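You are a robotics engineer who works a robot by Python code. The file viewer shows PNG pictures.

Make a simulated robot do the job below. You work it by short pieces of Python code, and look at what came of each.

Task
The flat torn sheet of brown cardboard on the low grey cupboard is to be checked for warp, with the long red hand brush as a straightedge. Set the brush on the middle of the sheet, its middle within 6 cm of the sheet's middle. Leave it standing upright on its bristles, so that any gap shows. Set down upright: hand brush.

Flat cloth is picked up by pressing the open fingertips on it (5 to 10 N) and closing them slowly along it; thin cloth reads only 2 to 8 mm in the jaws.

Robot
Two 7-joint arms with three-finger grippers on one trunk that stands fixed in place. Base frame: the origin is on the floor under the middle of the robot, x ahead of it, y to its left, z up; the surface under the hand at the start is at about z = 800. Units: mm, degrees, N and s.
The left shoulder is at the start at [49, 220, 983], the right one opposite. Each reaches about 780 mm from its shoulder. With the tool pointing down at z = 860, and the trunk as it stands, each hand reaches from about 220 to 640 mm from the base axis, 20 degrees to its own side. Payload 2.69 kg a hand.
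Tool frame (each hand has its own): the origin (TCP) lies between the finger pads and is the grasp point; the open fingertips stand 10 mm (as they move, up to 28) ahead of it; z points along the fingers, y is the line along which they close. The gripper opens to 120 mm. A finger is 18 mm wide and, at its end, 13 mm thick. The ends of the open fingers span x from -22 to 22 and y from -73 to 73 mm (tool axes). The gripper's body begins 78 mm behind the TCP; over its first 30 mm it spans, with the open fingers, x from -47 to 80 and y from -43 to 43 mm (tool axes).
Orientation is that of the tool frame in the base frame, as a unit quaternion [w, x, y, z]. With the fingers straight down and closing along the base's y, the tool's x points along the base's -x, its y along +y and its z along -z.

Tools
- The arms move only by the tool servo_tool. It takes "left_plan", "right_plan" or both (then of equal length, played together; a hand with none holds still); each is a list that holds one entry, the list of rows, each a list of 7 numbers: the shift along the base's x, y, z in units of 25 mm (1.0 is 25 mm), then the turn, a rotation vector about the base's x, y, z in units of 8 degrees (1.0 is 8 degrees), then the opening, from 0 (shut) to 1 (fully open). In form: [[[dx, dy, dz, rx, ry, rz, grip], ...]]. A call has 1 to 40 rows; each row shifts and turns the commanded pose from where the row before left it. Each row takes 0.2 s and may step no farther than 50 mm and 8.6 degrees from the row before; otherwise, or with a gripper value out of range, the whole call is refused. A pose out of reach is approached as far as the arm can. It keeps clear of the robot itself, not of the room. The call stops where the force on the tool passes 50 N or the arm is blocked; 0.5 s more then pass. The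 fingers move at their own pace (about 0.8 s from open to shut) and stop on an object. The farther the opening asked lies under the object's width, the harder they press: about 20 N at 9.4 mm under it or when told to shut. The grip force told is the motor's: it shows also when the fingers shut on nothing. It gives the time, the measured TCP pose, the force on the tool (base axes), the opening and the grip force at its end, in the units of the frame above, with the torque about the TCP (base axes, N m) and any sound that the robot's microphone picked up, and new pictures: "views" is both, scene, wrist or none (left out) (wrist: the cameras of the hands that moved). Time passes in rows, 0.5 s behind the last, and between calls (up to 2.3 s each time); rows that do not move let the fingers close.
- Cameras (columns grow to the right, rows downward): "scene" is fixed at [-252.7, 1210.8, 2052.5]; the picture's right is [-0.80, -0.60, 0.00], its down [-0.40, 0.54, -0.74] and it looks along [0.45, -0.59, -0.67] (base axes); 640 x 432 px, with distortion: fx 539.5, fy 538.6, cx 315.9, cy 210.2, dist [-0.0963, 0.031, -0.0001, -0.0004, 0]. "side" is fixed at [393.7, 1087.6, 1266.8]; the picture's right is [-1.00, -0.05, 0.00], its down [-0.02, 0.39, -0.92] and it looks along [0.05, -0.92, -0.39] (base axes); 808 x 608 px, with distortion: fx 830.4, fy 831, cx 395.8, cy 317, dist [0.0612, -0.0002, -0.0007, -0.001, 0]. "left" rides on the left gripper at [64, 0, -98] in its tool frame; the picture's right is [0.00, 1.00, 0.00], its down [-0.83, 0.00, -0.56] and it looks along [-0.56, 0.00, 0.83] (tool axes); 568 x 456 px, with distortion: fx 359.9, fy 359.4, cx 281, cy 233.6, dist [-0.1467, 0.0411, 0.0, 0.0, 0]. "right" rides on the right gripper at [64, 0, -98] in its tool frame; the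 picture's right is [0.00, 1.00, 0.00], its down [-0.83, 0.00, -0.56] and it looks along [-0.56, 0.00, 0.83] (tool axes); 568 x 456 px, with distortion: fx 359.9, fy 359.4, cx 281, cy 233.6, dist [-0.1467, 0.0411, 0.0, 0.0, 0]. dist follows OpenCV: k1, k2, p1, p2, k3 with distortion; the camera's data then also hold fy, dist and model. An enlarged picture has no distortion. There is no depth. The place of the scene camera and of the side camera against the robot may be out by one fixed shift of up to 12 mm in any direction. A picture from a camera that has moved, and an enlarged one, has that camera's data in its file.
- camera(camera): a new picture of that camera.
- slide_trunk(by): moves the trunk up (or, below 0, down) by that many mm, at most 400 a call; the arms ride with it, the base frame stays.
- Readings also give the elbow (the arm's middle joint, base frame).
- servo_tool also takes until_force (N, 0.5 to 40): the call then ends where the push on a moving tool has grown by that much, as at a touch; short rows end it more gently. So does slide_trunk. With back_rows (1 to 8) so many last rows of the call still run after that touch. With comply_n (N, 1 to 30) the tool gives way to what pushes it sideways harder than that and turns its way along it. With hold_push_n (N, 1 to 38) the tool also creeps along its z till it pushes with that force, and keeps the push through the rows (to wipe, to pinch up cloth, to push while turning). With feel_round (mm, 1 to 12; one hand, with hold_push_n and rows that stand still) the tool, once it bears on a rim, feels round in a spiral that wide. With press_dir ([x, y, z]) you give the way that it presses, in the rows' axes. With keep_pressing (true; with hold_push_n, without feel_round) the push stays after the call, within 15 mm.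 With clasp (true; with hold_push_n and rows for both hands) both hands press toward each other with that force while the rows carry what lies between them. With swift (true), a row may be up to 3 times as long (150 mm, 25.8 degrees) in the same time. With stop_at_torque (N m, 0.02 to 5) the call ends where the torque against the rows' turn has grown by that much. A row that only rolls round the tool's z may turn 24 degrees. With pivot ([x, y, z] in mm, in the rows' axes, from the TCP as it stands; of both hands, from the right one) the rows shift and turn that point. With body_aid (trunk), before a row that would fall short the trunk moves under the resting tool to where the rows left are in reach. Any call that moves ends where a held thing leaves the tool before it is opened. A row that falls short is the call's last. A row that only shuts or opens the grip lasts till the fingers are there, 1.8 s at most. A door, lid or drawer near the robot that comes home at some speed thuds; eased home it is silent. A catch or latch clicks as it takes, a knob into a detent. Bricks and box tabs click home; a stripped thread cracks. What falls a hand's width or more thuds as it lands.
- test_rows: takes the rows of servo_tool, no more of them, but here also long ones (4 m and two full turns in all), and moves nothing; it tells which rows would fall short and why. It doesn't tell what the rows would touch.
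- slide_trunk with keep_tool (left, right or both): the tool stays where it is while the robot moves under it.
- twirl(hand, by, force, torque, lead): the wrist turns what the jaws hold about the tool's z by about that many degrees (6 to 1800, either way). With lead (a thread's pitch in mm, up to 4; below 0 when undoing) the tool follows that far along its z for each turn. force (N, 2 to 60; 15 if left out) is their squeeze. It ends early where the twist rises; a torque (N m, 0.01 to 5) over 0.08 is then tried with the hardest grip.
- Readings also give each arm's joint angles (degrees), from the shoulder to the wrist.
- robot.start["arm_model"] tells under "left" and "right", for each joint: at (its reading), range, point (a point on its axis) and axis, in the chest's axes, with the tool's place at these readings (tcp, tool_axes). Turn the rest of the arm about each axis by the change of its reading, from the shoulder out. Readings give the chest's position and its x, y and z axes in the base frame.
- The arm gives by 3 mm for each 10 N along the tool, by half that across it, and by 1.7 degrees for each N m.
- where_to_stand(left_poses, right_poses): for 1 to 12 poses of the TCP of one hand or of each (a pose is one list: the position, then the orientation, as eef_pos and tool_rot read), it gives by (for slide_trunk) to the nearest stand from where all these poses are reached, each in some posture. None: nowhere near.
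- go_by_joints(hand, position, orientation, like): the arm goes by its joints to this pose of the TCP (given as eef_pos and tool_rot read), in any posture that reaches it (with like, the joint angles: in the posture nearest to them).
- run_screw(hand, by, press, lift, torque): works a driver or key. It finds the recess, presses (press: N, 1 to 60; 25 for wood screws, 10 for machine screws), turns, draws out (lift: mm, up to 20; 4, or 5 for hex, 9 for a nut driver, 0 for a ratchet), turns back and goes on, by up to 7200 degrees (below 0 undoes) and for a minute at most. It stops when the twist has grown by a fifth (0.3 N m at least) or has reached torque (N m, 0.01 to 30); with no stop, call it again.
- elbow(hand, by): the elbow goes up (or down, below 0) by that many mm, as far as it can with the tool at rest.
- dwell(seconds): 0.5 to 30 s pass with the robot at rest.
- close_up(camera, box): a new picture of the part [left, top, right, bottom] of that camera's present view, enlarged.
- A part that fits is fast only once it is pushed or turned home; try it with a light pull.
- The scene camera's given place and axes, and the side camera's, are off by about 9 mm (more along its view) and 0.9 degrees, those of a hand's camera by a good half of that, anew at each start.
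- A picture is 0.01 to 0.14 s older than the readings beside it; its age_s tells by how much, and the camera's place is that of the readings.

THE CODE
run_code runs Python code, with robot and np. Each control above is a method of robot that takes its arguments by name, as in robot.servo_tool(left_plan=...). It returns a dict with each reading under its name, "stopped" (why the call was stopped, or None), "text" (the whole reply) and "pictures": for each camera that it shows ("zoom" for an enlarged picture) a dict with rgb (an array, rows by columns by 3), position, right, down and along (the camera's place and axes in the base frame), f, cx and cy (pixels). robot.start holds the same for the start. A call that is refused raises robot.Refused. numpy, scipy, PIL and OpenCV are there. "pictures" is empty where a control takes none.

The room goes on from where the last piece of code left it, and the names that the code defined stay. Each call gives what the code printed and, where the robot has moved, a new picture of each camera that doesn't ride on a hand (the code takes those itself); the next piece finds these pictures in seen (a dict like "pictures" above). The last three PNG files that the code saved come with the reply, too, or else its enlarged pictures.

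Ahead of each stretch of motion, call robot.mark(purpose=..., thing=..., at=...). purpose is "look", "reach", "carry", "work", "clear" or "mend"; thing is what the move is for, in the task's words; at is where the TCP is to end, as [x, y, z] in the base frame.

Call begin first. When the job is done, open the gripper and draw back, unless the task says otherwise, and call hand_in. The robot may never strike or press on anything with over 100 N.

Request:
begin()

```text
The code runs in /workdir/runs/start0.
clock: 0.0
left_eef_pos: [377.2, 323.4, 1032.3]
left_tool_rot: [0.0, 0.0, 1.0, 0.0]
left_force: [-1.2, 0.1, -0.1]
left_ft_torque: [0.03, 0.02, 0.01]
left_gripper_width: 120.0
left_gripper_force: 0.1
left_joint angles: [169.6, 54.9, 68.4, 90.0, -59.3, -113.7, 35.8]
left_elbow: [169.2, 442.9, 1131.4]
right_eef_pos: [405.5, -34.5, 1006.9]
right_tool_rot: [0.001, 0.0, 1.0, 0.0]
right_force: [0.6, 0.8, 0.6]
right_ft_torque: [0.0, -0.01, 0.01]
right_gripper_width: 119.9
right_gripper_force: 0.1
right_joint angles: [150.3, 14.3, 89.2, 78.8, 122.3, 103.6, -111.8]
right_elbow: [284.8, -266.0, 1146.1]
trunk travel left (down, up): [-354.0, 84.0]
chest position: [31.1, -0.2, 991.7]
chest axes: [[0.9044, -0.0002, -0.4266], [0.0002, 1.0, 0.0], [0.4266, -0.0001, 0.9044]]
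at 0 s; pictures: scene, side
```

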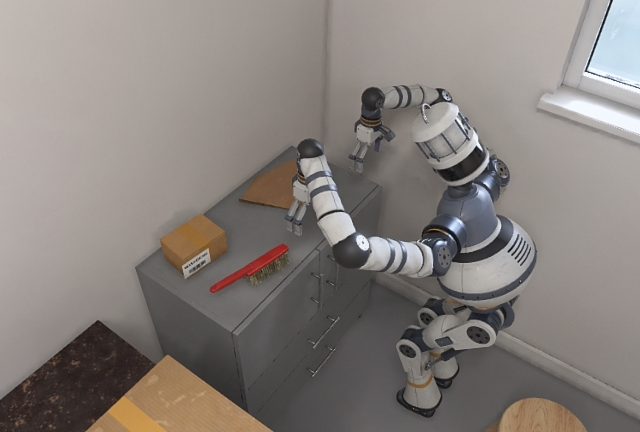

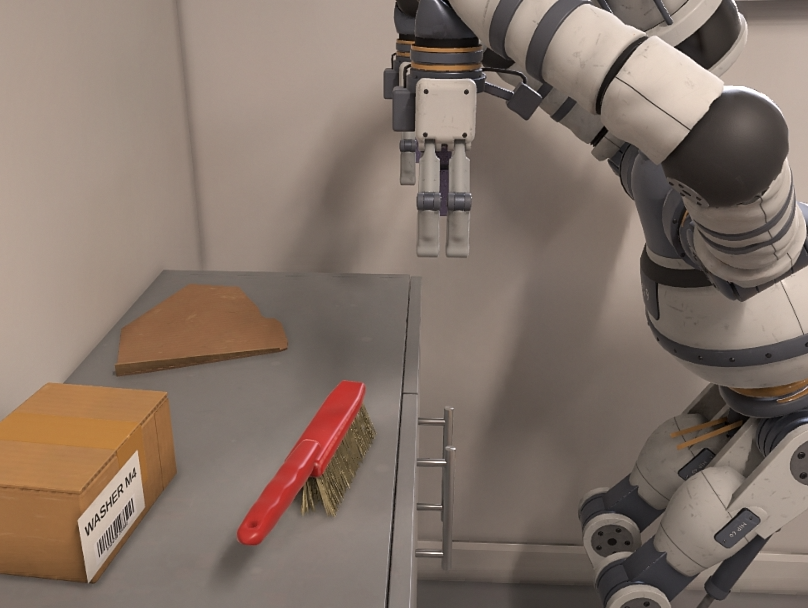

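```python
from PIL import Image
import cv2
print(robot.start.keys())
for k,v in robot.start['pictures'].items():
    print(k,{a:b for a,b in v.items() if a!='rgb'})
def save(p,n): Image.fromarray(p['rgb']).save(n)
z1=robot.close_up(camera='side',box=[200,360,420,580])['pictures']['zoom']; save(z1,'z1.png')
z2=robot.close_up(camera='scene',box=[195,220,305,310])['pictures']['zoom']; save(z2,'z2.png')
L0=robot.camera(camera='left')['pictures']['left']; save(L0,'l0.png')
for z in (z1,z2,L0): print({a:b for a,b in z.items() if a!='rgb'}, z['rgb'].shape)
```

```text
dict_keys(['stopped', 'text', 'clock', 'left_eef_pos', 'left_tool_rot', 'left_force', 'left_ft_torque', 'left_gripper_width', 'left_gripper_force', 'left_joint angles', 'left_elbow', 'right_eef_pos', 'right_tool_rot', 'right_force', 'right_ft_torque', 'right_gripper_width', 'right_gripper_force', 'right_joint angles', 'right_elbow', 'trunk travel left (down, up)', 'chest position', 'chest axes', 'pictures', 'arm_model'])
scene {'position': array([-252.7, 1210.8, 2052.5]), 'right': array([-0.7985, -0.602 ,  0.    ]), 'down': array([-0.4048,  0.5369, -0.7402]), 'along': array([ 0.4456, -0.591 , -0.6724]), 'f': 539.5, 'cx': 315.9, 'cy': 210.2, 'fy': 538.6, 'dist': array([-0.0963,  0.031 , -0.0001, -0.0004,  0.    ]), 'model': 'radial', 'age_s': 0.028}
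right {'position': array([ 340.3,  -34.7, 1106.2]), 'right': array([-0.0045,  1.    , -0.001 ]), 'down': array([0.8299, 0.0042, 0.5579]), 'along': array([ 0.5579,  0.0017, -0.8299]), 'f': 359.9, 'cx': 281.0, 'cy': 233.6, 'fy': 359.4, 'dist': array([-0.1467,  0.0411,  0.    ,  0.    ,  0.    ]), 'model': 'radial', 'age_s': 0.042}
left {'position': array([ 313.4,  320.5, 1129.6]), 'right': array([4.7e-03, 1.0e+00, 3.0e-04]), 'down': array([ 0.8312, -0.0041,  0.556 ]), 'along': array([ 0.556 , -0.0024, -0.8312]), 'f': 359.9, 'cx': 281.0, 'cy': 233.6, 'fy': 359.4, 'dist': array([-0.1467,  0.0411,  0.    ,  0.    ,  0.    ]), 'model': 'radial', 'age_s': 0.031}
side {'position': array([ 393.7, 1087.6, 1266.8]), 'right': array([-0.9987, -0.0502,  0.    ]), 'down': array([-0.0197,  0.3907, -0.9203]), 'along': array([ 0.0462, -0.9191, -0.3912]), 'f': 830.4, 'cx': 395.8, 'cy': 317.0, 'fy': 831.0, 'dist': array([ 0.0612, -0.0002, -0.0007, -0.001 ,  0.    ]), 'model': 'radial', 'age_s': 0.029}
{'position': array([ 393.7, 1087.6, 1266.8]), 'right': array([-0.9987, -0.0502,  0.    ]), 'down': array([-0.0197,  0.3907, -0.9203]), 'along': array([ 0.0462, -0.9191, -0.3912]), 'f': 2314.8, 'cx': 641.9, 'cy': -119.5, 'age_s': 0.029} (609, 808, 3)
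{'position': array([-252.7, 1210.8, 2052.5]), 'right': array([-0.7985, -0.602 ,  0.    ]), 'down': array([-0.4048,  0.5369, -0.7402]), 'along': array([ 0.4456, -0.591 , -0.6724]), 'f': 2580.8, 'cx': 637.3, 'cy': -47.0, 'age_s': 0.028} (435, 640, 3)
{'position': array([ 313.4,  320.5, 1129.6]), 'right': array([4.7e-03, 1.0e+00, 3.0e-04]), 'down': array([ 0.8312, -0.0041,  0.556 ]), 'along': array([ 0.556 , -0.0024, -0.8312]), 'f': 359.9, 'cx': 281.0, 'cy': 233.6, 'fy': 359.4, 'dist': array([-0.1467,  0.0411,  0.    ,  0.    ,  0.    ]), 'model': 'radial', 'age_s': 0.031} (456, 568, 3)
at 0 s; pictures: z1.png, z2.png, l0.png
```

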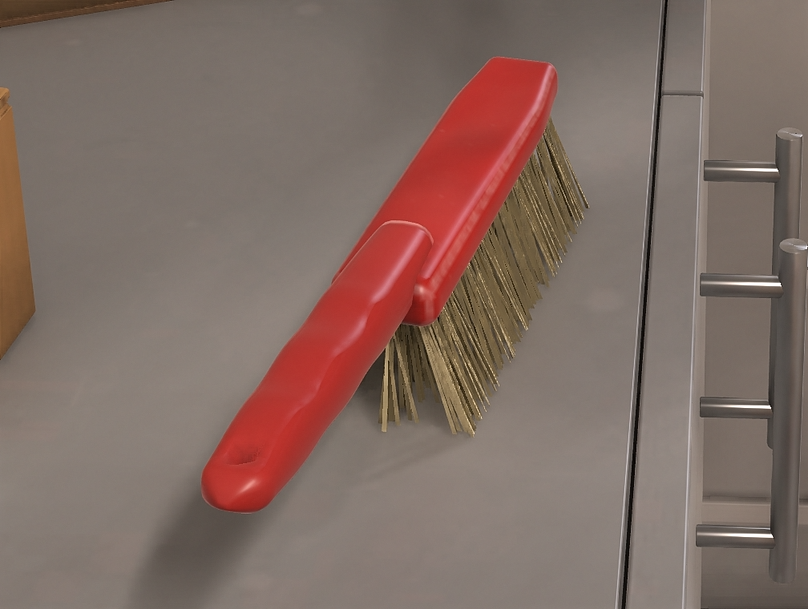

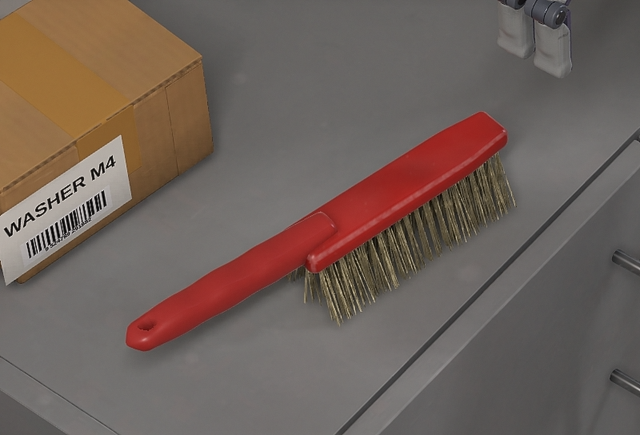

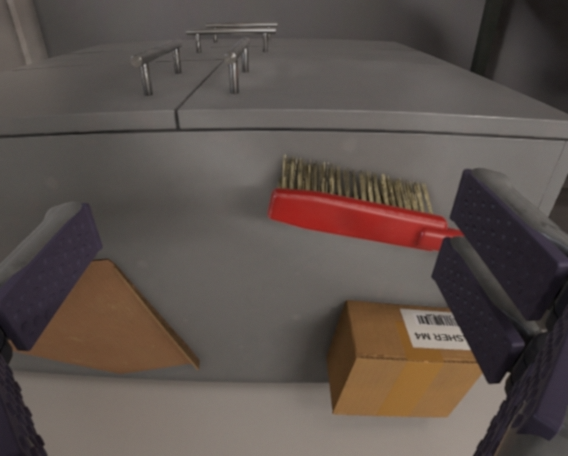

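```python
z3=robot.close_up(camera='left',box=[250,120,490,290])['pictures']['zoom']; save(z3,'z3.png')
R0=robot.camera(camera='right')['pictures']['right']; save(R0,'r0.png')
z4=robot.close_up(camera='side',box=[100,255,310,395])['pictures']['zoom']; save(z4,'z4.png')
for z in (z3,z4,R0): print({a:b for a,b in z.items() if a!='rgb'}, z['rgb'].shape)
```

```text
{'position': array([ 313.4,  320.5, 1129.6]), 'right': array([4.7e-03, 1.0e+00, 3.0e-04]), 'down': array([ 0.8312, -0.0041,  0.556 ]), 'along': array([ 0.556 , -0.0024, -0.8312]), 'f': 803.2, 'cx': 70.2, 'cy': 295.4, 'age_s': 0.031} (453, 568, 3)
{'position': array([ 393.7, 1087.6, 1266.8]), 'right': array([-0.9987, -0.0502,  0.    ]), 'down': array([-0.0197,  0.3907, -0.9203]), 'along': array([ 0.0462, -0.9191, -0.3912]), 'f': 3232.9, 'cx': 1141.5, 'cy': 273.4, 'age_s': 0.029} (609, 808, 3)
{'position': array([ 340.3,  -34.7, 1106.2]), 'right': array([-0.0045,  1.    , -0.001 ]), 'down': array([0.8299, 0.0042, 0.5579]), 'along': array([ 0.5579,  0.0017, -0.8299]), 'f': 359.9, 'cx': 281.0, 'cy': 233.6, 'fy': 359.4, 'dist': array([-0.1467,  0.0411,  0.    ,  0.    ,  0.    ]), 'model': 'radial', 'age_s': 0.042} (456, 568, 3)
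at 0 s; pictures: z3.png, r0.png, z4.png
```

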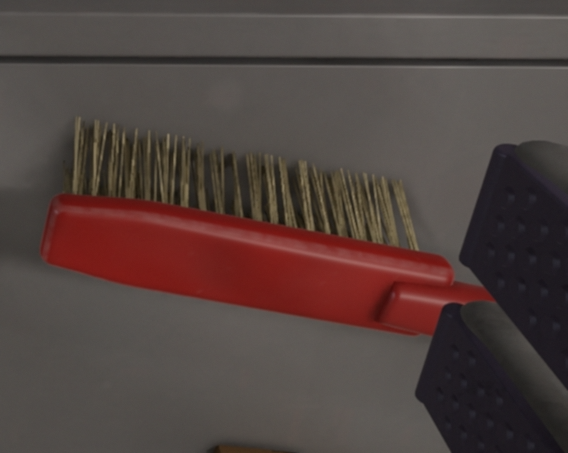

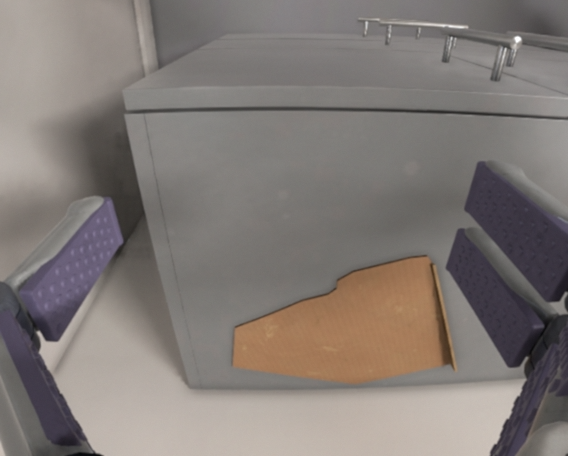

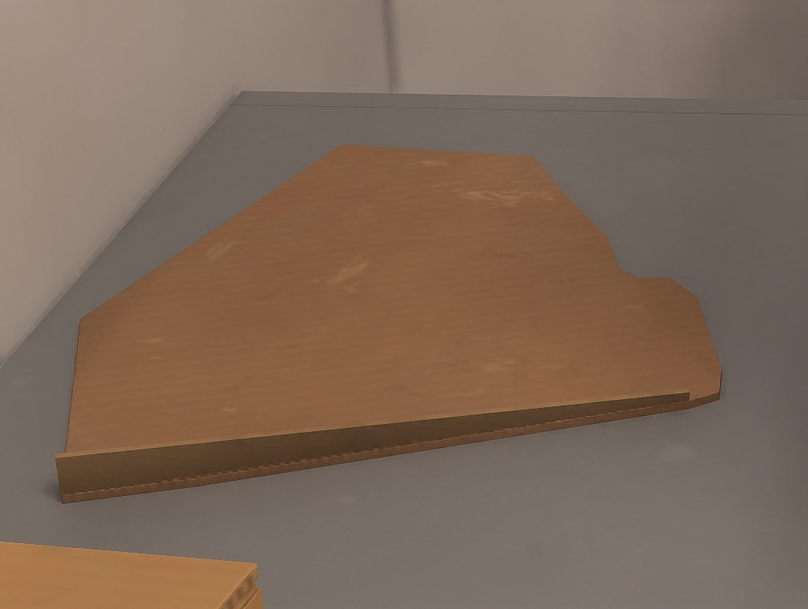

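```python
def ray(p,uv):
    u,v=uv
    if 'dist' in p and p['dist'] is not None:
        K=np.array([[p['f'],0,p['cx']],[0,p.get('fy',p['f']),p['cy']],[0,0,1]])
        x,y=cv2.undistortPointsIter(np.array([[[u,v]]],float),K,np.array(p['dist'],float),None,None,(3,100,1e-9))[0,0]
    else:
        x,y=(u-p['cx'])/p['f'],(v-p['cy'])/p['f']
    d=x*np.array(p['right'])+y*np.array(p['down'])+np.array(p['along'])
    return np.array(p['position'],float),d/np.linalg.norm(d)
def onz(p,uv,z):
    o,d=ray(p,uv); return o+d*(z-o[2])/d[2]
def tri(*obs):
    A=np.zeros((3,3));b=np.zeros(3);rs=[]
    for p,uv in obs:
        o,d=ray(p,uv);M=np.eye(3)-np.outer(d,d);A+=M;b+=M@o;rs.append((o,M))
    X=np.linalg.solve(A,b)
    return X.round(1),[round(float(np.linalg.norm(M@(X-o))),1) for o,M in rs]
def proj(p,X):
    X=np.atleast_2d(np.array(X,float))-p['position']
    c=np.stack([X@p['right'],X@p['down'],X@p['along']],1)
    K=np.array([[p['f'],0,p['cx']],[0,p.get('fy',p['f']),p['cy']],[0,0,1]])
    return cv2.projectPoints(c,np.zeros(3),np.zeros(3),K,np.array(p.get('dist',np.zeros(5)),float))[0][:,0]
# sheet corners
print('far corner A',tri((z4,(343,145)),(R0,(232,366))))
print('far corner B',tri((z4,(536,157)),(R0,(235,327))))
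print('near corner right',tri((z4,(721,398)),(R0,(430,257)),(L0,(108,260))))
print('lip top left',tri((z4,(56,455)),(R0,(456,370)),(L0,(199,366))))
print('corner mid',tri((z4,(80,321)),(R0,(360,383))))
# brush
print('tip top R',tri((z1,(549,64)),(z2,(505,131)),(z3,(62,208))))
print('tip top L',tri((z1,(494,58)),(z2,(484,112)),(z3,(47,261))))
print('hole',tri((z1,(241,459)),(z2,(147,326))))
print('handle front R',tri((z1,(428,232)),(z2,(334,226)),(z3,(397,289))))
print('handle front L',tri((z1,(385,223)),(z2,(320,212)),(z3,(381,320))))
print('head rear R',tri((z1,(424,290)),(z2,(314,259)),(z3,(446,268))))
print('bristle rear R',tri((z1,(473,435)),(z2,(340,324)),(z3,(399,180))))
print('bristle front R',tri((z1,(589,207)),(z2,(515,204)),(z3,(78,118))))
z5=robot.close_up(camera='scene',box=[230,145,320,220])['pictures']['zoom']; save(z5,'z5.png')
z6=robot.close_up(camera='right',box=[215,235,470,405])['pictures']['zoom']; save(z6,'z6.png')
```

```text
far corner A (array([ 770.3, -102. ,  805.6]), [4.2, 4.2])
far corner B (array([689.4, -91.7, 805.7]), [4.9, 4.9])
near corner right (array([573. , 121.3, 807.3]), [9.4, 5.4, 9.1])
lip top left (array([765.2, 205.4, 817.9]), [10.9, 6.5, 11.2])
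corner mid (array([810.1,  82.3, 808.6]), [5.2, 5.2])
tip top R (array([474.8, 332. , 862.1]), [11.6, 32.4, 24.7])
tip top L (array([497.7, 325.6, 860.5]), [13.0, 32.3, 23.2])
hole (array([515.5, 640.5, 930.6]), [6.4, 6.4])
handle front R (array([505.6, 464.2, 867.3]), [16.0, 29.2, 19.7])
handle front L (array([520.3, 460.6, 867.7]), [16.5, 29.1, 19.3])
head rear R (array([502.8, 486.2, 859. ]), [15.6, 29.3, 20.8])
bristle rear R (array([489.2, 482.6, 804.2]), [14.4, 30.3, 21.1])
bristle front R (array([460.3, 339.8, 808.4]), [10.7, 34.2, 26.0])
at 0 s; pictures: z5.png, z6.png
```

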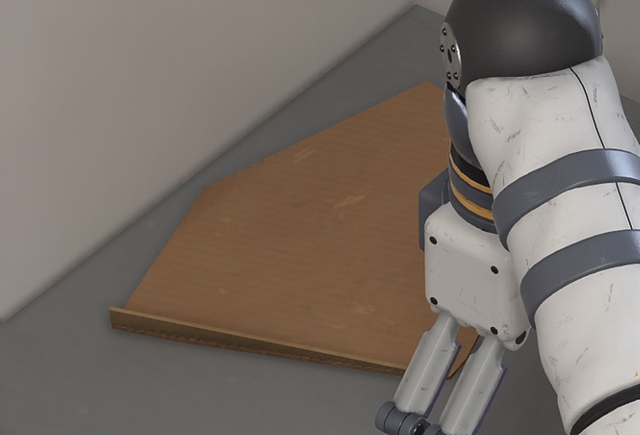

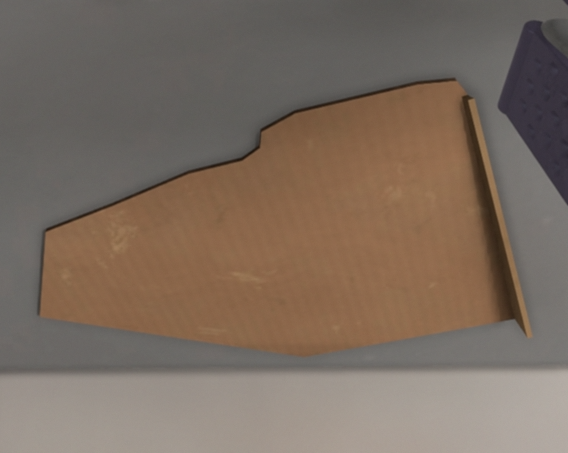

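```python
z7=robot.close_up(camera='side',box=[370,120,530,270])['pictures']['zoom']; save(z7,'z7.png')
z8=robot.close_up(camera='scene',box=[270,130,400,245])['pictures']['zoom']; save(z8,'z8.png')
z9=robot.close_up(camera='left',box=[310,280,500,430])['pictures']['zoom']; save(z9,'z9.png')
Lp=np.array(robot.start['left_eef_pos']);Rp=np.array(robot.start['right_eef_pos'])
for z in (z7,z8):
    print(proj(z,[Lp+[22,73,-10],Lp+[-22,73,-10],Rp+[22,73,-10],Rp+[-22,73,-10]]))
```

```text
[[318.3852212  591.2616188 ]
 [523.18404199 594.71006381]
 [242.76564818 287.29620864]
 [382.26802367 289.06976597]]
[[205.52670575 388.64846969]
 [254.33062461 414.83379183]
 [441.04302869 156.6058756 ]
 [485.60386478 176.34697568]]
at 0 s; pictures: z7.png, z8.png, z9.png
```

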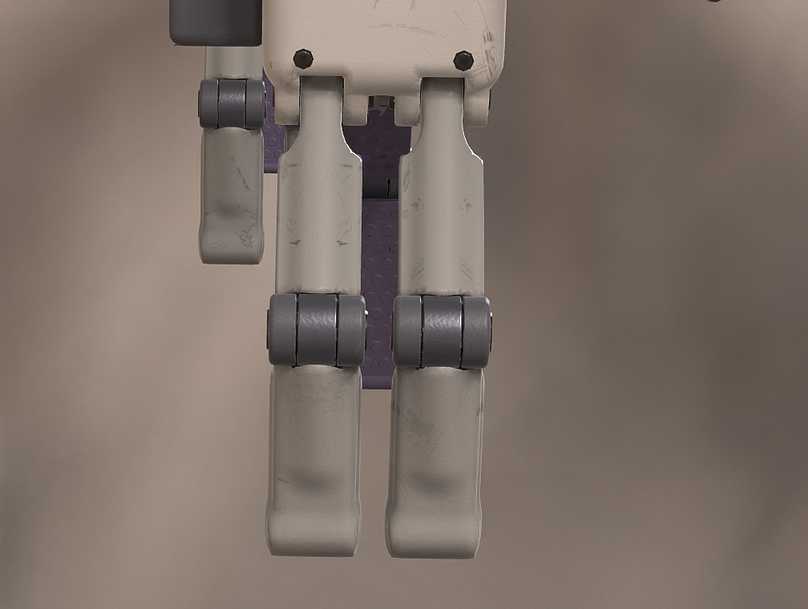

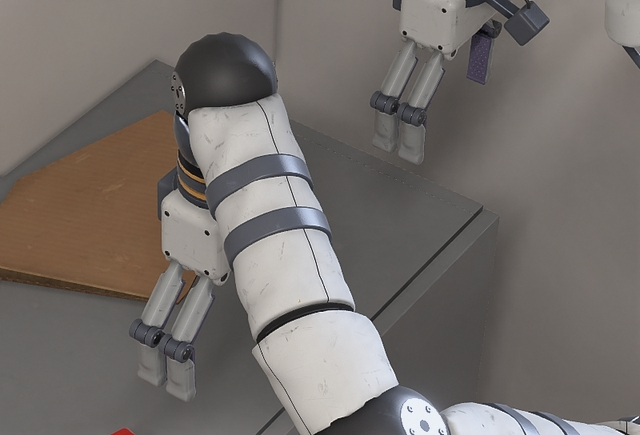

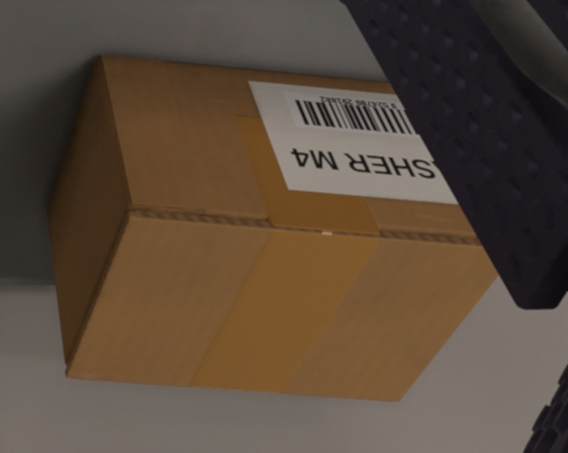

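```python
z10=robot.close_up(camera='side',box=[0,370,260,600])['pictures']['zoom']; save(z10,'z10.png')
z11=robot.close_up(camera='scene',box=[130,200,250,340])['pictures']['zoom']; save(z11,'z11.png')
z12=robot.close_up(camera='left',box=[0,240,220,400])['pictures']['zoom']; save(z12,'z12.png')
```

```text
at 0 s; pictures: z10.png, z11.png, z12.png
```

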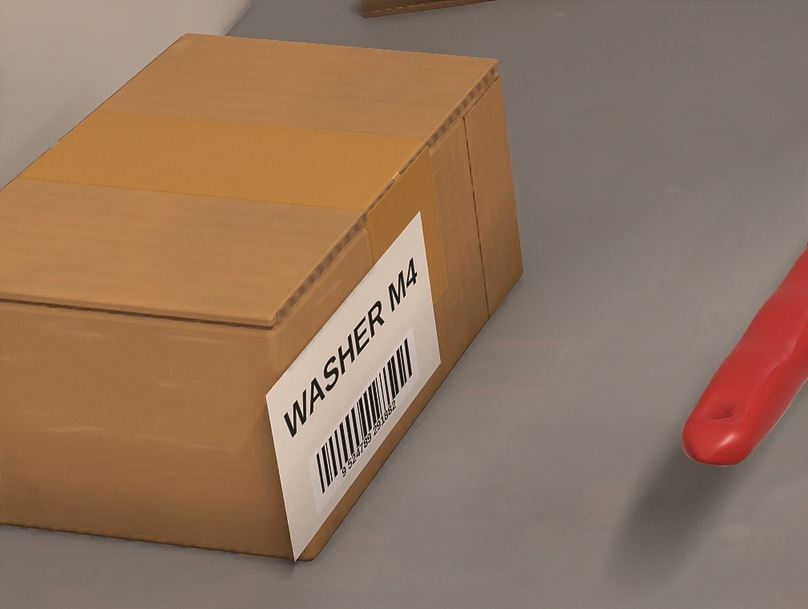

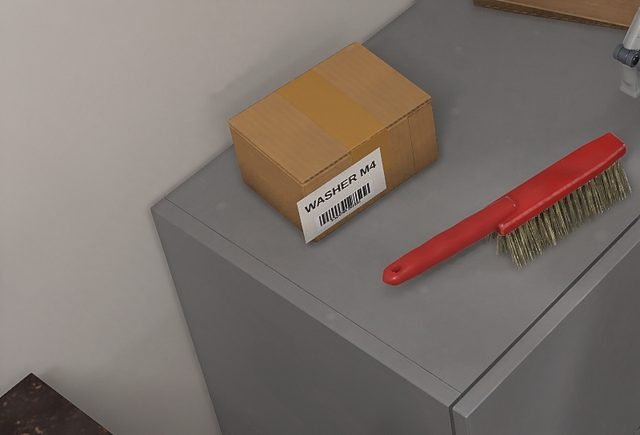

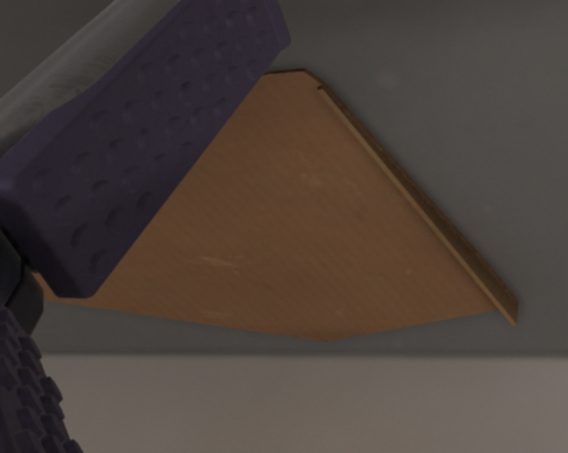

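```python
from scipy.optimize import least_squares
from scipy.spatial.transform import Rotation as Rot
S0=robot.start['pictures']['side'];C0=robot.start['pictures']['scene']
for p in (z1,z4,z7,z10,S0): p['cam']='side'
for p in (z2,z5,z8,z11,C0): p['cam']='scene'
for p in (z3,z9,z12,L0): p['cam']='left'
for p in (z6,R0): p['cam']='right'
obs={
'shA':[(z4,(343,145)),(z6,(39,315)),(z5,(428,81)),(z8,(160,111))],
'shB':[(z4,(536,157)),(z6,(46,231))],
'shMid':[(z4,(80,321)),(z6,(305,356)),(z5,(207,187)),(z12,(326,340))],
'lipTopFar':[(z4,(56,456)),(z6,(530,336)),(z5,(110,307)),(z12,(514,324))],
'lipTopNear':[(z4,(689,392)),(z6,(472,99)),(z12,(322,89))],
'shNear':[(z4,(721,392)),(z6,(455,81)),(z12,(304,72))],
'scuff':[(z4,(349,271)),(z6,(245,277)),(z5,(347,202)),(z12,(217,261))],
'boxTopFR':[(z10,(497,60)),(z9,(131,215)),(z11,(431,97)),(z2,(202,56))],
'boxBotFR':[(z10,(523,273)),(z9,(101,56)),(z11,(438,157)),(z2,(213,152))],
'boxTopBR':[(z10,(186,34)),(z9,(66,377)),(z11,(356,42))],
'labTR':[(z10,(419,211)),(z9,(288,189)),(z11,(379,148)),(z2,(121,135))],
'labBR':[(z10,(441,362)),(z9,(249,82)),(z11,(386,189)),(z2,(132,199))],
'labBL':[(z10,(295,562)),(z11,(306,243)),(z2,(6,285))],
'boxTopBL':[(z9,(399,401)),(z11,(228,121))],
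'boxTopFL':[(z10,(274,321)),(z11,(302,183))],
'tipTopR':[(z1,(549,64)),(z2,(505,131)),(z3,(62,208))],
'tipTopL':[(z1,(494,58)),(z2,(484,112)),(z3,(47,261))],
'hole':[(z1,(241,459)),(z2,(147,326))],
'hFR':[(z1,(428,232)),(z2,(334,226)),(z3,(397,289))],
'hFL':[(z1,(385,223)),(z2,(320,212)),(z3,(381,320))],
'headRearR':[(z1,(424,290)),(z2,(314,259)),(z3,(446,268))],
'brRearR':[(z1,(473,435)),(z2,(340,324)),(z3,(399,180))],
'brFrontR':[(z1,(589,207)),(z2,(515,204)),(z3,(78,118))],
'cupFarBack':[(z4,(242,91)),(z8,(158,59)),(R0,(189,387))],
'cupFarFront':[(z8,(498,215)),(R0,(122,90)),(S0,(421,277))],
'Lf':[(z7,(373,556)),(z8,(164,391))],
'Rf':[(z8,(397,157))],
'Rf1':[(z7,(231,263))],
}
known={'Lf':Lp+[0,70,-10],'Rf':Rp+[0,70,-10],'Rf1':Rp+[13,70,-10]}
cams=['side','scene','left','right']
def corr(p,c):
    q=dict(p);M=np.stack([p['right'],p['down'],p['along']],1)
    M2=M@Rot.from_rotvec(np.radians(c[3:])).as_matrix()
    q['position']=np.array(p['position'])+M@c[:3];q['right'],q['down'],q['along']=M2.T
    return q
def bundle():
    names=list(obs)
    X0=np.array([known[n] if n in known else tri(*obs[n])[0] for n in names])
    def res(x):
        C=dict(zip(cams,x[:24].reshape(4,6)));X=x[24:].reshape(-1,3);r=[]
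        for c in cams:
            s=np.array([9,9,11,.6,.6,.6]) if c in('side','scene') else np.array([3,3,4,.35,.35,.35])
            r+=list(C[c]/s)
        for n,P in zip(names,X):
            if n in known: r+=list((P-known[n])/2)
            for p,uv in obs[n]:
                o,d=ray(corr(p,C[p['cam']]),uv);e=np.cross(d,P-o);r+=list(e/1.0)
        return np.array(r)
    s=least_squares(res,np.r_[np.zeros(24),X0.ravel()],loss='soft_l1',f_scale=2)
    C=dict(zip(cams,s.x[:24].reshape(4,6)))
    return C,dict(zip(names,s.x[24:].reshape(-1,3)))
CC,PT=bundle()
fix=lambda p:corr(p,CC[p['cam']])
np.set_printoptions(suppress=True,precision=2)
print(CC)
for n in obs: print(n,PT[n].round(1),[round(float(np.linalg.norm(np.cross(ray(fix(p),uv)[1],PT[n]-ray(fix(p),uv)[0]))),1) for p,uv in obs[n]])
```

```text
{'side': array([ 4.1 ,  4.85,  3.27, -0.02,  0.44,  0.13]), 'scene': array([ 4.5 , -0.67,  0.59, -0.23,  1.77,  0.28]), 'left': array([ 3.88, -0.67,  2.26, -0.2 ,  0.25, -0.73]), 'right': array([-0.2 , -0.41,  4.78,  0.14, -0.02,  0.28])}
shA [ 757.2 -100.   804.9] [0.5, 0.5, 1.2, 2.5]
shB [677.8 -90.2 805.7] [0.6, 0.6]
shMid [801.2  73.3 805. ] [0.9, 0.7, 1.5, 0.9]
lipTopFar [761.1 206.9 818.8] [0.3, 0.7, 0.8, 0.4]
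lipTopNear [579.  129.9 808.8] [0.4, 0.1, 0.4]
shNear [570.6 121.1 805. ] [0.8, 0.2, 0.8]
scuff [720.3  28.1 805. ] [1.0, 0.4, 1.9, 0.7]
boxTopFR [631.4 406.9 891.3] [0.1, 0.1, 0.1, 0.2]
boxBotFR [631.3 408.5 804.4] [0.6, 0.5, 0.7, 0.7]
boxTopBR [748.7 392.6 891.2] [0.2, 0.4, 0.6]
labTR [638.8 475.9 872.2] [0.2, 0.6, 0.7, 0.3]
labBR [638.4 476.2 813.2] [0.3, 0.5, 0.8, 0.3]
labBL [650.9 574.4 813.1] [0.4, 0.3, 0.1]
boxTopBL [767.2 549.8 891.7] [0.1, 0.1]
boxTopFL [649.5 564.8 891.5] [0.6, 0.6]
tipTopR [455.4 321.3 859.8] [1.0, 0.6, 0.5]
tipTopL [477.4 315.6 859.5] [0.2, 1.1, 1.0]
hole [518.8 578.6 873.3] [0.1, 0.1]
hFR [485.  451.6 867.3] [0.3, 0.2, 0.1]
hFL [499.1 448.4 868.1] [0.1, 0.1, 0.2]
headRearR [482.7 473.2 858.6] [1.1, 0.5, 1.7]
brRearR [469.8 470.2 803. ] [0.4, 0.5, 0.4]
brFrontR [442.1 327.7 803.6] [0.8, 1.1, 0.3]
cupFarBack [ 818.3 -171.3  801. ] [1.0, 1.0, 0.5]
cupFarFront [ 401.8 -167.4  798. ] [0.6, 0.5, 0.3]
Lf [ 377.6  392.8 1023.3] [0.5, 0.3]
Rf [404.8  35.2 996.8] [0.2]
Rf1 [418.7  35.3 997.9] [0.2]
at 0 s; pictures: none, as the robot has not moved
```

```python
poly_uv=[(39,315),(46,231),(120,203),(188,174),(243,160),(261,148),(262,131),(295,113),(417,84),(455,81),(468,97),(520,319),(305,356)]
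poly=np.array([onz(fix(z6),uv,805) for uv in poly_uv]);print(poly)
m=cv2.moments(poly[:,:2].astype(np.float32));cen=np.array([m['m10'],m['m01']])/m['m00'];print('centroid',cen)
print('minrect',cv2.minAreaRect(poly[:,:2].astype(np.float32)), 'bbox',(poly.min(0)+poly.max(0))/2)
e=(PT['lipTopFar']-PT['lipTopNear'])[:2];e/=np.linalg.norm(e);B=np.array([e,[-e[1],e[0]]]);q=poly[:,:2]@B.T;print('lip-aligned',((q.min(0)+q.max(0))/2)@B,np.ptp(q,axis=0))
# brush outline
for nm,p,uvs,z in [('z3 far',z3,[(47,263),(130,286),(200,299),(300,316),(380,329),(415,334)],857),('z3 near low',z3,[(60,195),(140,200),(200,210),(300,229),(400,248),(440,256)],846),
 ('z1 left',z1,[(490,60),(450,107),(400,178),(350,255),(334,280)],857),('z1 right',z1,[(557,85),(548,125),(500,208),(460,280),(437,317)],847),('handle end',z1,[(232,512),(203,485),(275,492)],863),('handle end',z2,[(130,345)],865)]:
    print(nm,[onz(fix(p),uv,z)[:2].round(1).tolist() for uv in uvs])
print(robot.start['arm_model']['left'])
def quat(R): x,y,z,w=R.as_quat(); return [float(w),float(x),float(y),float(z)]
def rotq(q): return Rot.from_quat([q[1],q[2],q[3],q[0]])
Rd=rotq([0,0,1,0])
def yaw(a): return Rot.from_euler('z',a,degrees=True)*Rd
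for a,b in((78.6,90),(-101.4,-90)):
    for x in (705,690,675):
        print(a,x,robot.where_to_stand(left_poses=[[488,425,853]+quat(yaw(a)),[x,25,857]+quat(yaw(b)),[x,25,900]+quat(yaw(b))])['text'])
```

```text
[[ 757.57 -100.53  805.  ]
 [ 679.51  -90.49  805.  ]
 [ 656.59  -47.33  805.  ]
 [ 634.23   -9.92  805.  ]
 [ 623.91   19.28  805.  ]
 [ 615.27   28.19  805.  ]
 [ 603.37   27.67  805.  ]
 [ 591.21   43.53  805.  ]
 [ 572.5   102.33  805.  ]
 [ 570.63  120.87  805.  ]
 [ 580.81  129.8   805.  ]
 [ 762.2   206.77  805.  ]
 [ 801.97   73.97  805.  ]]
centroid [699.73  56.63]
minrect ((705.1646118164062, 35.70960998535156), (212.44149780273438, 291.4276123046875), 17.650596618652344) bbox [686.3   53.12 805.  ]
lip-aligned [715.15  34.21] [221.06 281.24]
z3 far [[481.0, 315.7], [491.5, 349.0], [497.5, 377.8], [505.6, 419.9], [511.9, 454.3], [514.3, 469.5]]
z3 near low [[456.6, 320.7], [458.5, 351.9], [462.6, 375.8], [470.8, 416.6], [479.1, 458.6], [482.8, 475.8]]
z1 left [[479.4, 312.8], [490.1, 350.1], [501.2, 401.1], [510.6, 450.4], [513.3, 465.2]]
z1 right [[454.2, 312.9], [455.1, 343.9], [466.9, 402.7], [475.5, 448.0], [480.3, 469.5]]
handle end [[520.2, 587.7], [530.4, 576.7], [510.3, 578.8]]
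handle end [[522.3, 590.4]]
{'at': [169.6, 54.89, 68.37, 90.04, -59.3, -113.73, 35.79], 'range': [[-66.0, 170.0], [-23.0, 147.0], [-147.0, 147.0], [2.0, 144.0], [-164.0, 164.0], [-115.0, 115.0], [-172.0, 172.0]], 'point': [[20.0, 154.2, 0.0], [20.0, 220.2, 0.0], [29.1, 291.7, 49.4], [64.4, 443.3, 184.0], [110.3, 420.4, 258.6], [201.7, 322.6, 383.1], [225.2, 322.6, 333.3]], 'axis': [[0.0, -1.0, 0.0], [-0.9836, 0.0, 0.1806], [-0.1038, -0.8181, -0.5656], [0.8598, 0.212, -0.4645], [-0.4999, 0.5351, -0.681], [-0.5286, -0.8114, -0.2496], [-0.4269, -0.0001, 0.9043]], 'slides': [False, False, False, False, False, False, False], 'tcp': [295.8, 322.6, 183.8], 'tool_axes': [[-0.9043, -0.0003, -0.4269], [-0.0003, 1.0, -0.0001], [0.4269, 0.0001, -0.9043]]}
78.6 705 by: None
78.6 690 by: None
78.6 675 by: None
-101.4 705 by: None
-101.4 690 by: None
-101.4 675 by: None
at 0 s; pictures: scene, side
```

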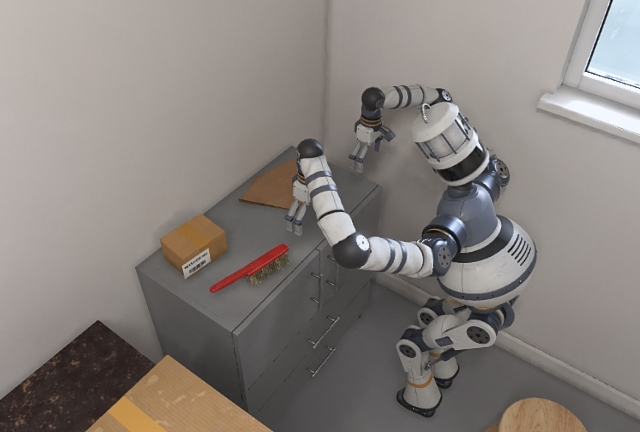

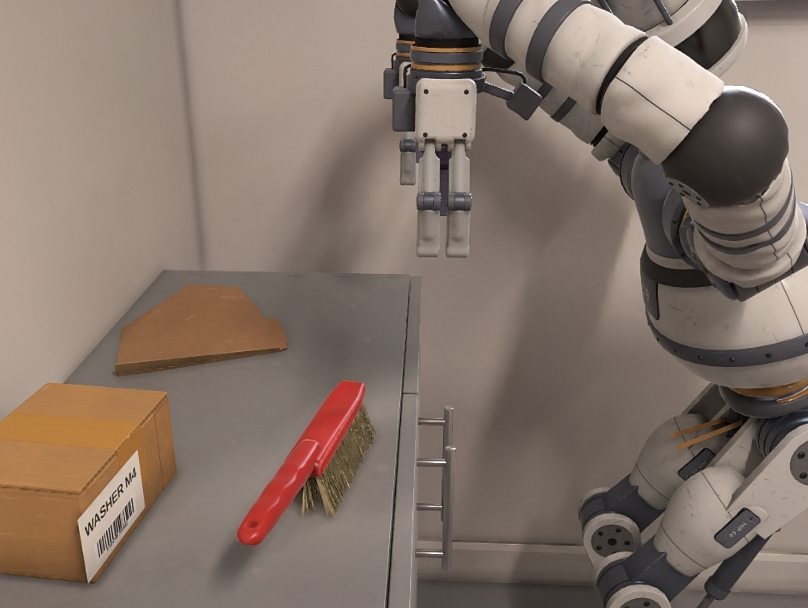

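```python
for x in range(590,760,15):
    print(x,robot.where_to_stand(left_poses=[[x,220,860]+quat(yaw(0))])['text'],end=' | ')
print()
AM=robot.start['arm_model']
def fk(q,side='left',chest=None,full=False):
    m=AM[side]
    if chest is None: chest=(np.array(robot.start['chest position']),np.array(robot.start['chest axes']).T)
    R=np.eye(3);t=np.zeros(3);pts=[]
    for i in range(7):
        a=np.array(m['axis'][i]);a=a/np.linalg.norm(a);p=np.array(m['point'][i])
        pts.append(R@p+t)
        Ri=Rot.from_rotvec(a*np.radians(q[i]-m['at'][i])).as_matrix()
        t=R@(p-Ri@p)+t;R=R@Ri
    P=chest[1]@(R@np.array(m['tcp'])+t)+chest[0];M=chest[1]@R@np.array(m['tool_axes']).T
    if full: return P,M,np.array(pts)@chest[1].T+chest[0]
    return P,M
P,M,pts=fk(AM['left']['at'],full=True);print(P,M,pts)
print(fk(AM['right']['at'],'right',full=True)[2])
for e_ in (2,10,20,30,40):
    q=list(AM['left']['at']);q[3]=e_;pts=fk(q,full=True)[2];print(e_,np.linalg.norm(pts[5]-pts[1]))
```

```text
590 by: None | 605 by: None | 620 by: None | 635 by: None | 650 by: None | 665 by: None | 680 by: None | 695 by: None | 710 by: None | 725 by: None | 740 by: None | 755 by: None | 
[ 377.1   322.32 1031.74] [[-1. -0.  0.]
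 [-0.  1.  0.]
 [-0.  0. -1.]] [[  49.22  154.    983.17]
 [  49.23  220.    983.17]
 [  78.55  291.49 1023.96]
 [ 167.93  443.07 1130.64]
 [ 241.26  420.15 1178.52]
 [ 377.01  322.32 1252.13]
 [ 377.02  322.32 1197.07]]
[[  49.16 -154.4   983.17]
 [  49.14 -220.4   983.17]
 [ 118.48 -241.92 1031.72]
 [ 286.17 -264.76 1148.87]
 [ 338.08 -199.27 1183.88]
 [ 403.96  -34.28 1226.89]
 [ 404.01  -34.38 1171.92]]
2 560.9045227490557
10 562.807645718648
20 561.3370127132646
30 555.6012146119524
40 545.6441868291313
at 0 s; pictures: scene, side
```

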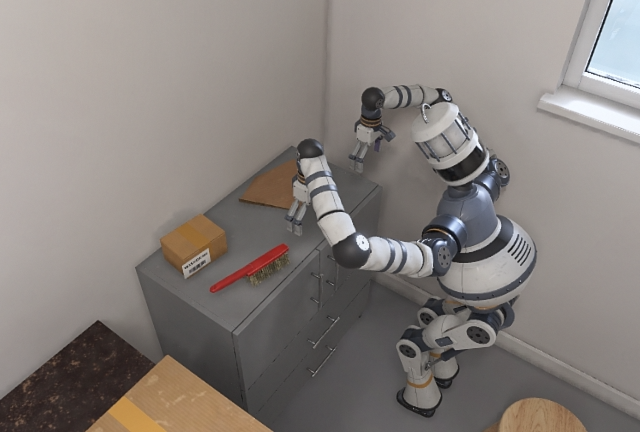

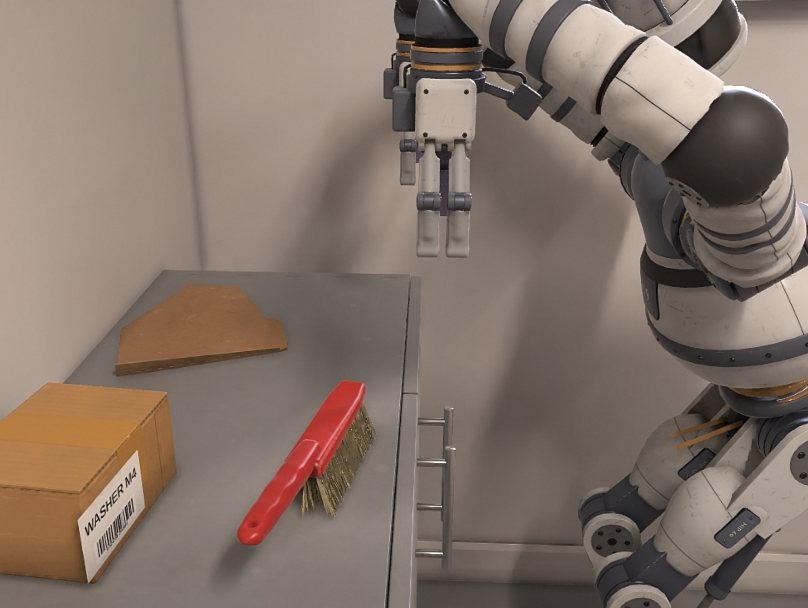

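```python
for x in range(450,600,15):
    print(x,robot.where_to_stand(left_poses=[[x,220,860]+quat(yaw(0))])['text'],end=' | ')
print()
def rows_to(P0,R0,P1,R1,g=1.0):
    return list((np.array(P1,float)-P0)/25)+list(np.degrees((R1*R0.inv()).as_rotvec())/8)+[g]
def fl(rows): return [[[float(v) for v in r] for r in rows]]
for tgt in ([590,220,860],[620,220,860],[700,220,860],[680,50,860]):
    r=robot.test_rows(left_plan=fl([rows_to(Lp,Rd,tgt,Rd)]));print(tgt,r['text'])
for a in (78.6,-101.4):
    r=robot.test_rows(left_plan=fl([rows_to(Lp,Rd,[488,425,853],yaw(a))]));print(a,r['text'])
    print(robot.where_to_stand(left_poses=[[488,425,853]+quat(yaw(a))])['text'])
```

```text
450 by: 0.0 | 465 by: 0.0 | 480 by: 0.0 | 495 by: 0.0 | 510 by: 0.0 | 525 by: 0.0 | 540 by: 0.0 | 555 by: 0.0 | 570 by: 0.0 | 585 by: None | 
[590, 220, 860] every row is in reach
[620, 220, 860] left hand would fall short: row 1 (row 1: the arm is stretched; short by 24.0 mm and 0.0 degrees; no clear posture reaches the last pose from here; it does with the tool turned by [0.0, -15.0, 0.0] degrees about the base axes; with body_aid the robot looks for a place from which the rows are in reach)
[700, 220, 860] left hand would fall short: row 1 (row 1: the arm is stretched; short by 128.0 mm and 0.0 degrees; no clear posture reaches the last pose from here; with body_aid the robot looks for a place from which the rows are in reach)
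[680, 50, 860] left hand would fall short: row 1 (row 1: the arm is stretched; short by 137.0 mm and 0.0 degrees; no clear posture reaches the last pose from here; with body_aid the robot looks for a place from which the rows are in reach)
78.6 every row is in reach
by: 0.0
-101.4 every row is in reach
by: 0.0
at 0 s; pictures: scene, side
```

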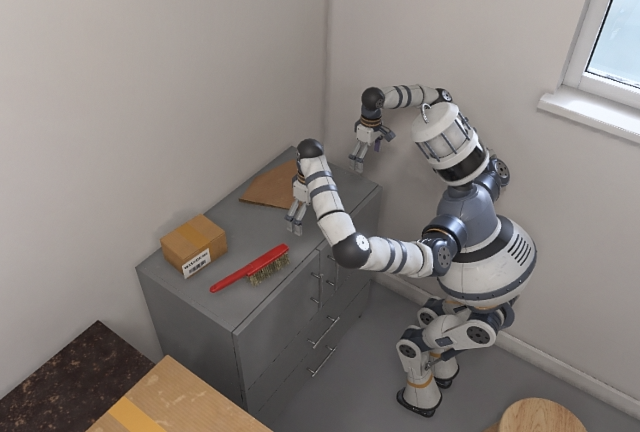

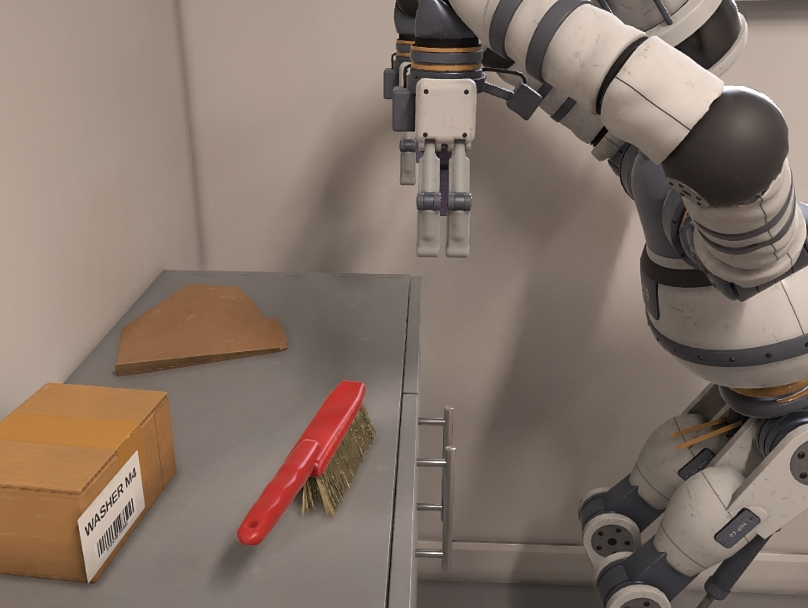

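```python
hd=np.radians(79.0);ax=np.array([np.cos(hd),np.sin(hd),0]);nx=np.array([np.sin(hd),-np.cos(hd),0])
c400=np.array([484.3,400,0]);tip=c400-ax*88.5
def bc(P): d=np.array(P)-tip;return np.array([d@ax,d@nx,P[2]]).round(1)
for n in ['tipTopR','tipTopL','hole','hFR','hFL','headRearR','brRearR','brFrontR']: print(n,bc(PT[n]))
for p,uv in [(z1,(384,431)),(z1,(414,421)),(z1,(455,432)),(z2,(292,278)),(z2,(306,302)),(z3,(66,160))]: print(uv,bc(onz(fix(p),uv,803)))
print('end',bc([522,590,865]))
def plane(p,a,b):
    o,d1=ray(fix(p),a);_,d2=ray(fix(p),b);d=(d1+d2)[:2];return o[:2],d/np.linalg.norm(d)
o1,d1=plane(z4,(387,5),(395,88));o2,d2=plane(C0,(328,10),(323,135))
t=np.linalg.solve(np.stack([d1,-d2],1),o2-o1);print('room corner',o1+t[0]*d1)
print('cup back edge',onz(fix(z6),(300,371),801),onz(fix(z12),(450,355),801),onz(fix(z11),(151,208),801))
za=robot.close_up(camera='side',box=[265,425,375,525])['pictures']['zoom']; save(za,'za.png')
zb=robot.close_up(camera='scene',box=[235,238,300,292])['pictures']['zoom']; save(zb,'zb.png')
zc=robot.close_up(camera='left',box=[255,145,360,235])['pictures']['zoom']; save(zc,'zc.png')
za['cam']='side';zb['cam']='scene';zc['cam']='left'
```

```text
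tipTopR [  5.7 -13.3 859.8]
tipTopL [  4.3   9.3 859.5]
hole [270.4  -0.2 873.3]
hFR [139.3  -9.2 867.3]
hFL [138.8   5.3 868.1]
headRearR [160.1 -15.5 858.6]
brRearR [154.7 -27.6 803. ]
brFrontR [  9.5 -27.7 803.6]
(384, 431) [159.9   1.1 803. ]
(414, 421) [152.5  -6.6 803. ]
(455, 432) [155.  -21.4 803. ]
(292, 278) [153.1  22.2 803. ]
(306, 302) [158.7   0.9 803. ]
(66, 160) [  8.2  -7.8 803. ]
end [282.2   0.8 865. ]
room corner [ 819.2  -394.67]
cup back edge [825.67  74.08 801.  ] [821.74 152.06 801.  ] [817.24 627.27 801.  ]
at 0 s; pictures: za.png, zb.png, zc.png
```

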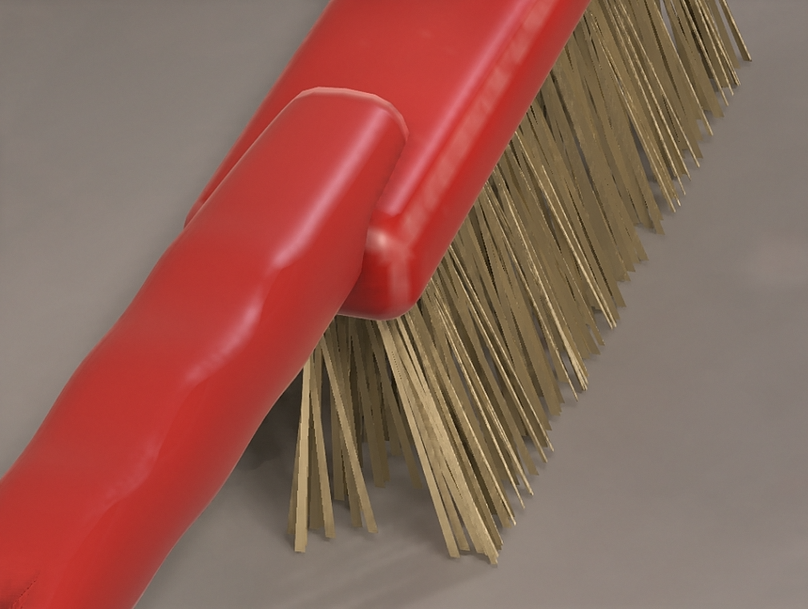

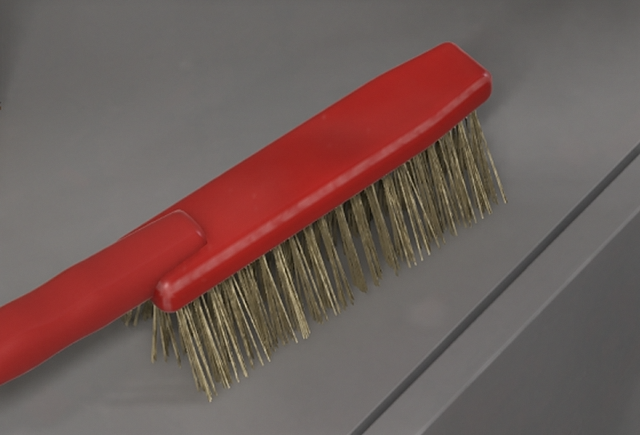

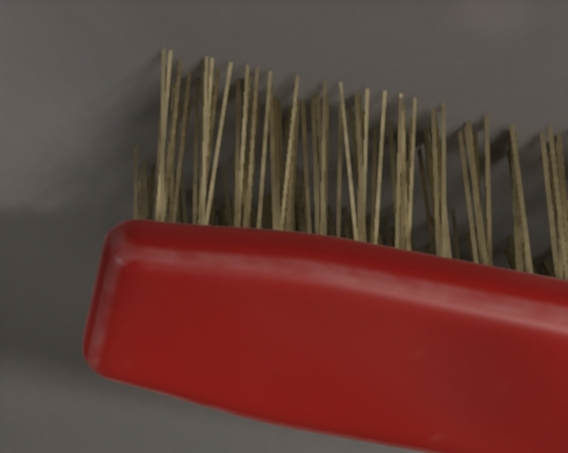

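```python
tip=c400-ax*88.5-nx*0.8
PHI=35;SG=78;ZG=862.5
def Rtool(h):
    n=np.array([np.sin(np.radians(h)),-np.cos(np.radians(h)),0])
    return Rot.from_rotvec(n*np.radians(PHI))*yaw(h)
print(Rtool(79).as_matrix())
G0=tip+ax*SG;G0[2]=ZG;print(G0)
Sh=np.array([49,220,983])
def place(M,h):
    a=np.array([np.cos(np.radians(h)),np.sin(np.radians(h))]);n=np.array([a[1],-a[0]]);M=np.array(M,float);t=M-141*a
    G=np.r_[t+SG*a,ZG+4];W=G-220.4*Rtool(h).as_matrix()[:,2]
    mg=min(cv2.pointPolygonTest(poly[:,:2].astype(np.float32),tuple(map(float,t+s*a+w*n)),True) for s in (8,50,100,158) for w in(-27,27))
    return G,dict(margin=round(mg),wrist=round(np.linalg.norm(W-Sh)),endx=round((t+282*a)[0]),d=[round(np.linalg.norm(M-c)) for c in ([700,57],[715,34],[686,53])],com=round(np.linalg.norm(t+115*a-[715,34])))
for h in (-40,-45,-50,-55):
    for M in ([700,35],[700,28],[705,30],[695,25],[710,35]):
        print(h,M,place(M,h)[1])
G1,_=place([703,30],-48);print(G1)
pre=G0-70*Rtool(79).as_matrix()[:,2]
way=[(Lp,Rd),(pre,Rtool(79)),(G0,Rtool(79)),(G0+[0,0,50],Rtool(79)),(np.array([540,215,920.]),Rtool(15)),(G1+[0,0,45],Rtool(-48)),(G1,Rtool(-48))]
rows=[rows_to(*way[i],*way[i+1]) for i in range(len(way)-1)]
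print(robot.test_rows(left_plan=fl(rows))['text'])
```

```text
[[-0.16 -0.98  0.11]
 [-0.8   0.19  0.56]
 [-0.57  0.   -0.82]]
[481.51 389.85 862.5 ]
-40 [700, 35] {'margin': 3, 'wrist': 514, 'endx': 808, 'd': [22, 15, 23], 'com': 39}
-40 [700, 28] {'margin': 5, 'wrist': 515, 'endx': 808, 'd': [29, 16, 29], 'com': 37}
-40 [705, 30] {'margin': 10, 'wrist': 519, 'endx': 813, 'd': [27, 11, 30], 'com': 33}
-40 [695, 25] {'margin': -1, 'wrist': 510, 'endx': 803, 'd': [32, 22, 29], 'com': 41}
-40 [710, 35] {'margin': 7, 'wrist': 524, 'endx': 818, 'd': [24, 5, 30], 'com': 31}
-45 [700, 35] {'margin': 0, 'wrist': 524, 'endx': 800, 'd': [22, 15, 23], 'com': 39}
-45 [700, 28] {'margin': 7, 'wrist': 524, 'endx': 800, 'd': [29, 16, 29], 'com': 36}
-45 [705, 30] {'margin': 7, 'wrist': 529, 'endx': 805, 'd': [27, 11, 30], 'com': 32}
-45 [695, 25] {'margin': 8, 'wrist': 520, 'endx': 795, 'd': [32, 22, 29], 'com': 40}
-45 [710, 35] {'margin': 4, 'wrist': 533, 'endx': 810, 'd': [24, 5, 30], 'com': 30}
-50 [700, 35] {'margin': -1, 'wrist': 535, 'endx': 791, 'd': [22, 15, 23], 'com': 38}
-50 [700, 28] {'margin': 5, 'wrist': 535, 'endx': 791, 'd': [29, 16, 29], 'com': 35}
-50 [705, 30] {'margin': 5, 'wrist': 540, 'endx': 796, 'd': [27, 11, 30], 'com': 31}
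-50 [695, 25] {'margin': 6, 'wrist': 530, 'endx': 786, 'd': [32, 22, 29], 'com': 38}
-50 [710, 35] {'margin': 3, 'wrist': 544, 'endx': 801, 'd': [24, 5, 30], 'com': 30}
-55 [700, 35] {'margin': -2, 'wrist': 547, 'endx': 781, 'd': [22, 15, 23], 'com': 37}
-55 [700, 28] {'margin': 5, 'wrist': 547, 'endx': 781, 'd': [29, 16, 29], 'com': 34}
-55 [705, 30] {'margin': 5, 'wrist': 552, 'endx': 786, 'd': [27, 11, 30], 'com': 30}
-55 [695, 25] {'margin': 5, 'wrist': 543, 'endx': 776, 'd': [32, 22, 29], 'com': 37}
-55 [710, 35] {'margin': 2, 'wrist': 557, 'endx': 791, 'd': [24, 5, 30], 'com': 30}
[660.84  76.82 866.5 ]
every row is in reach
at 0 s; pictures: scene, side
```

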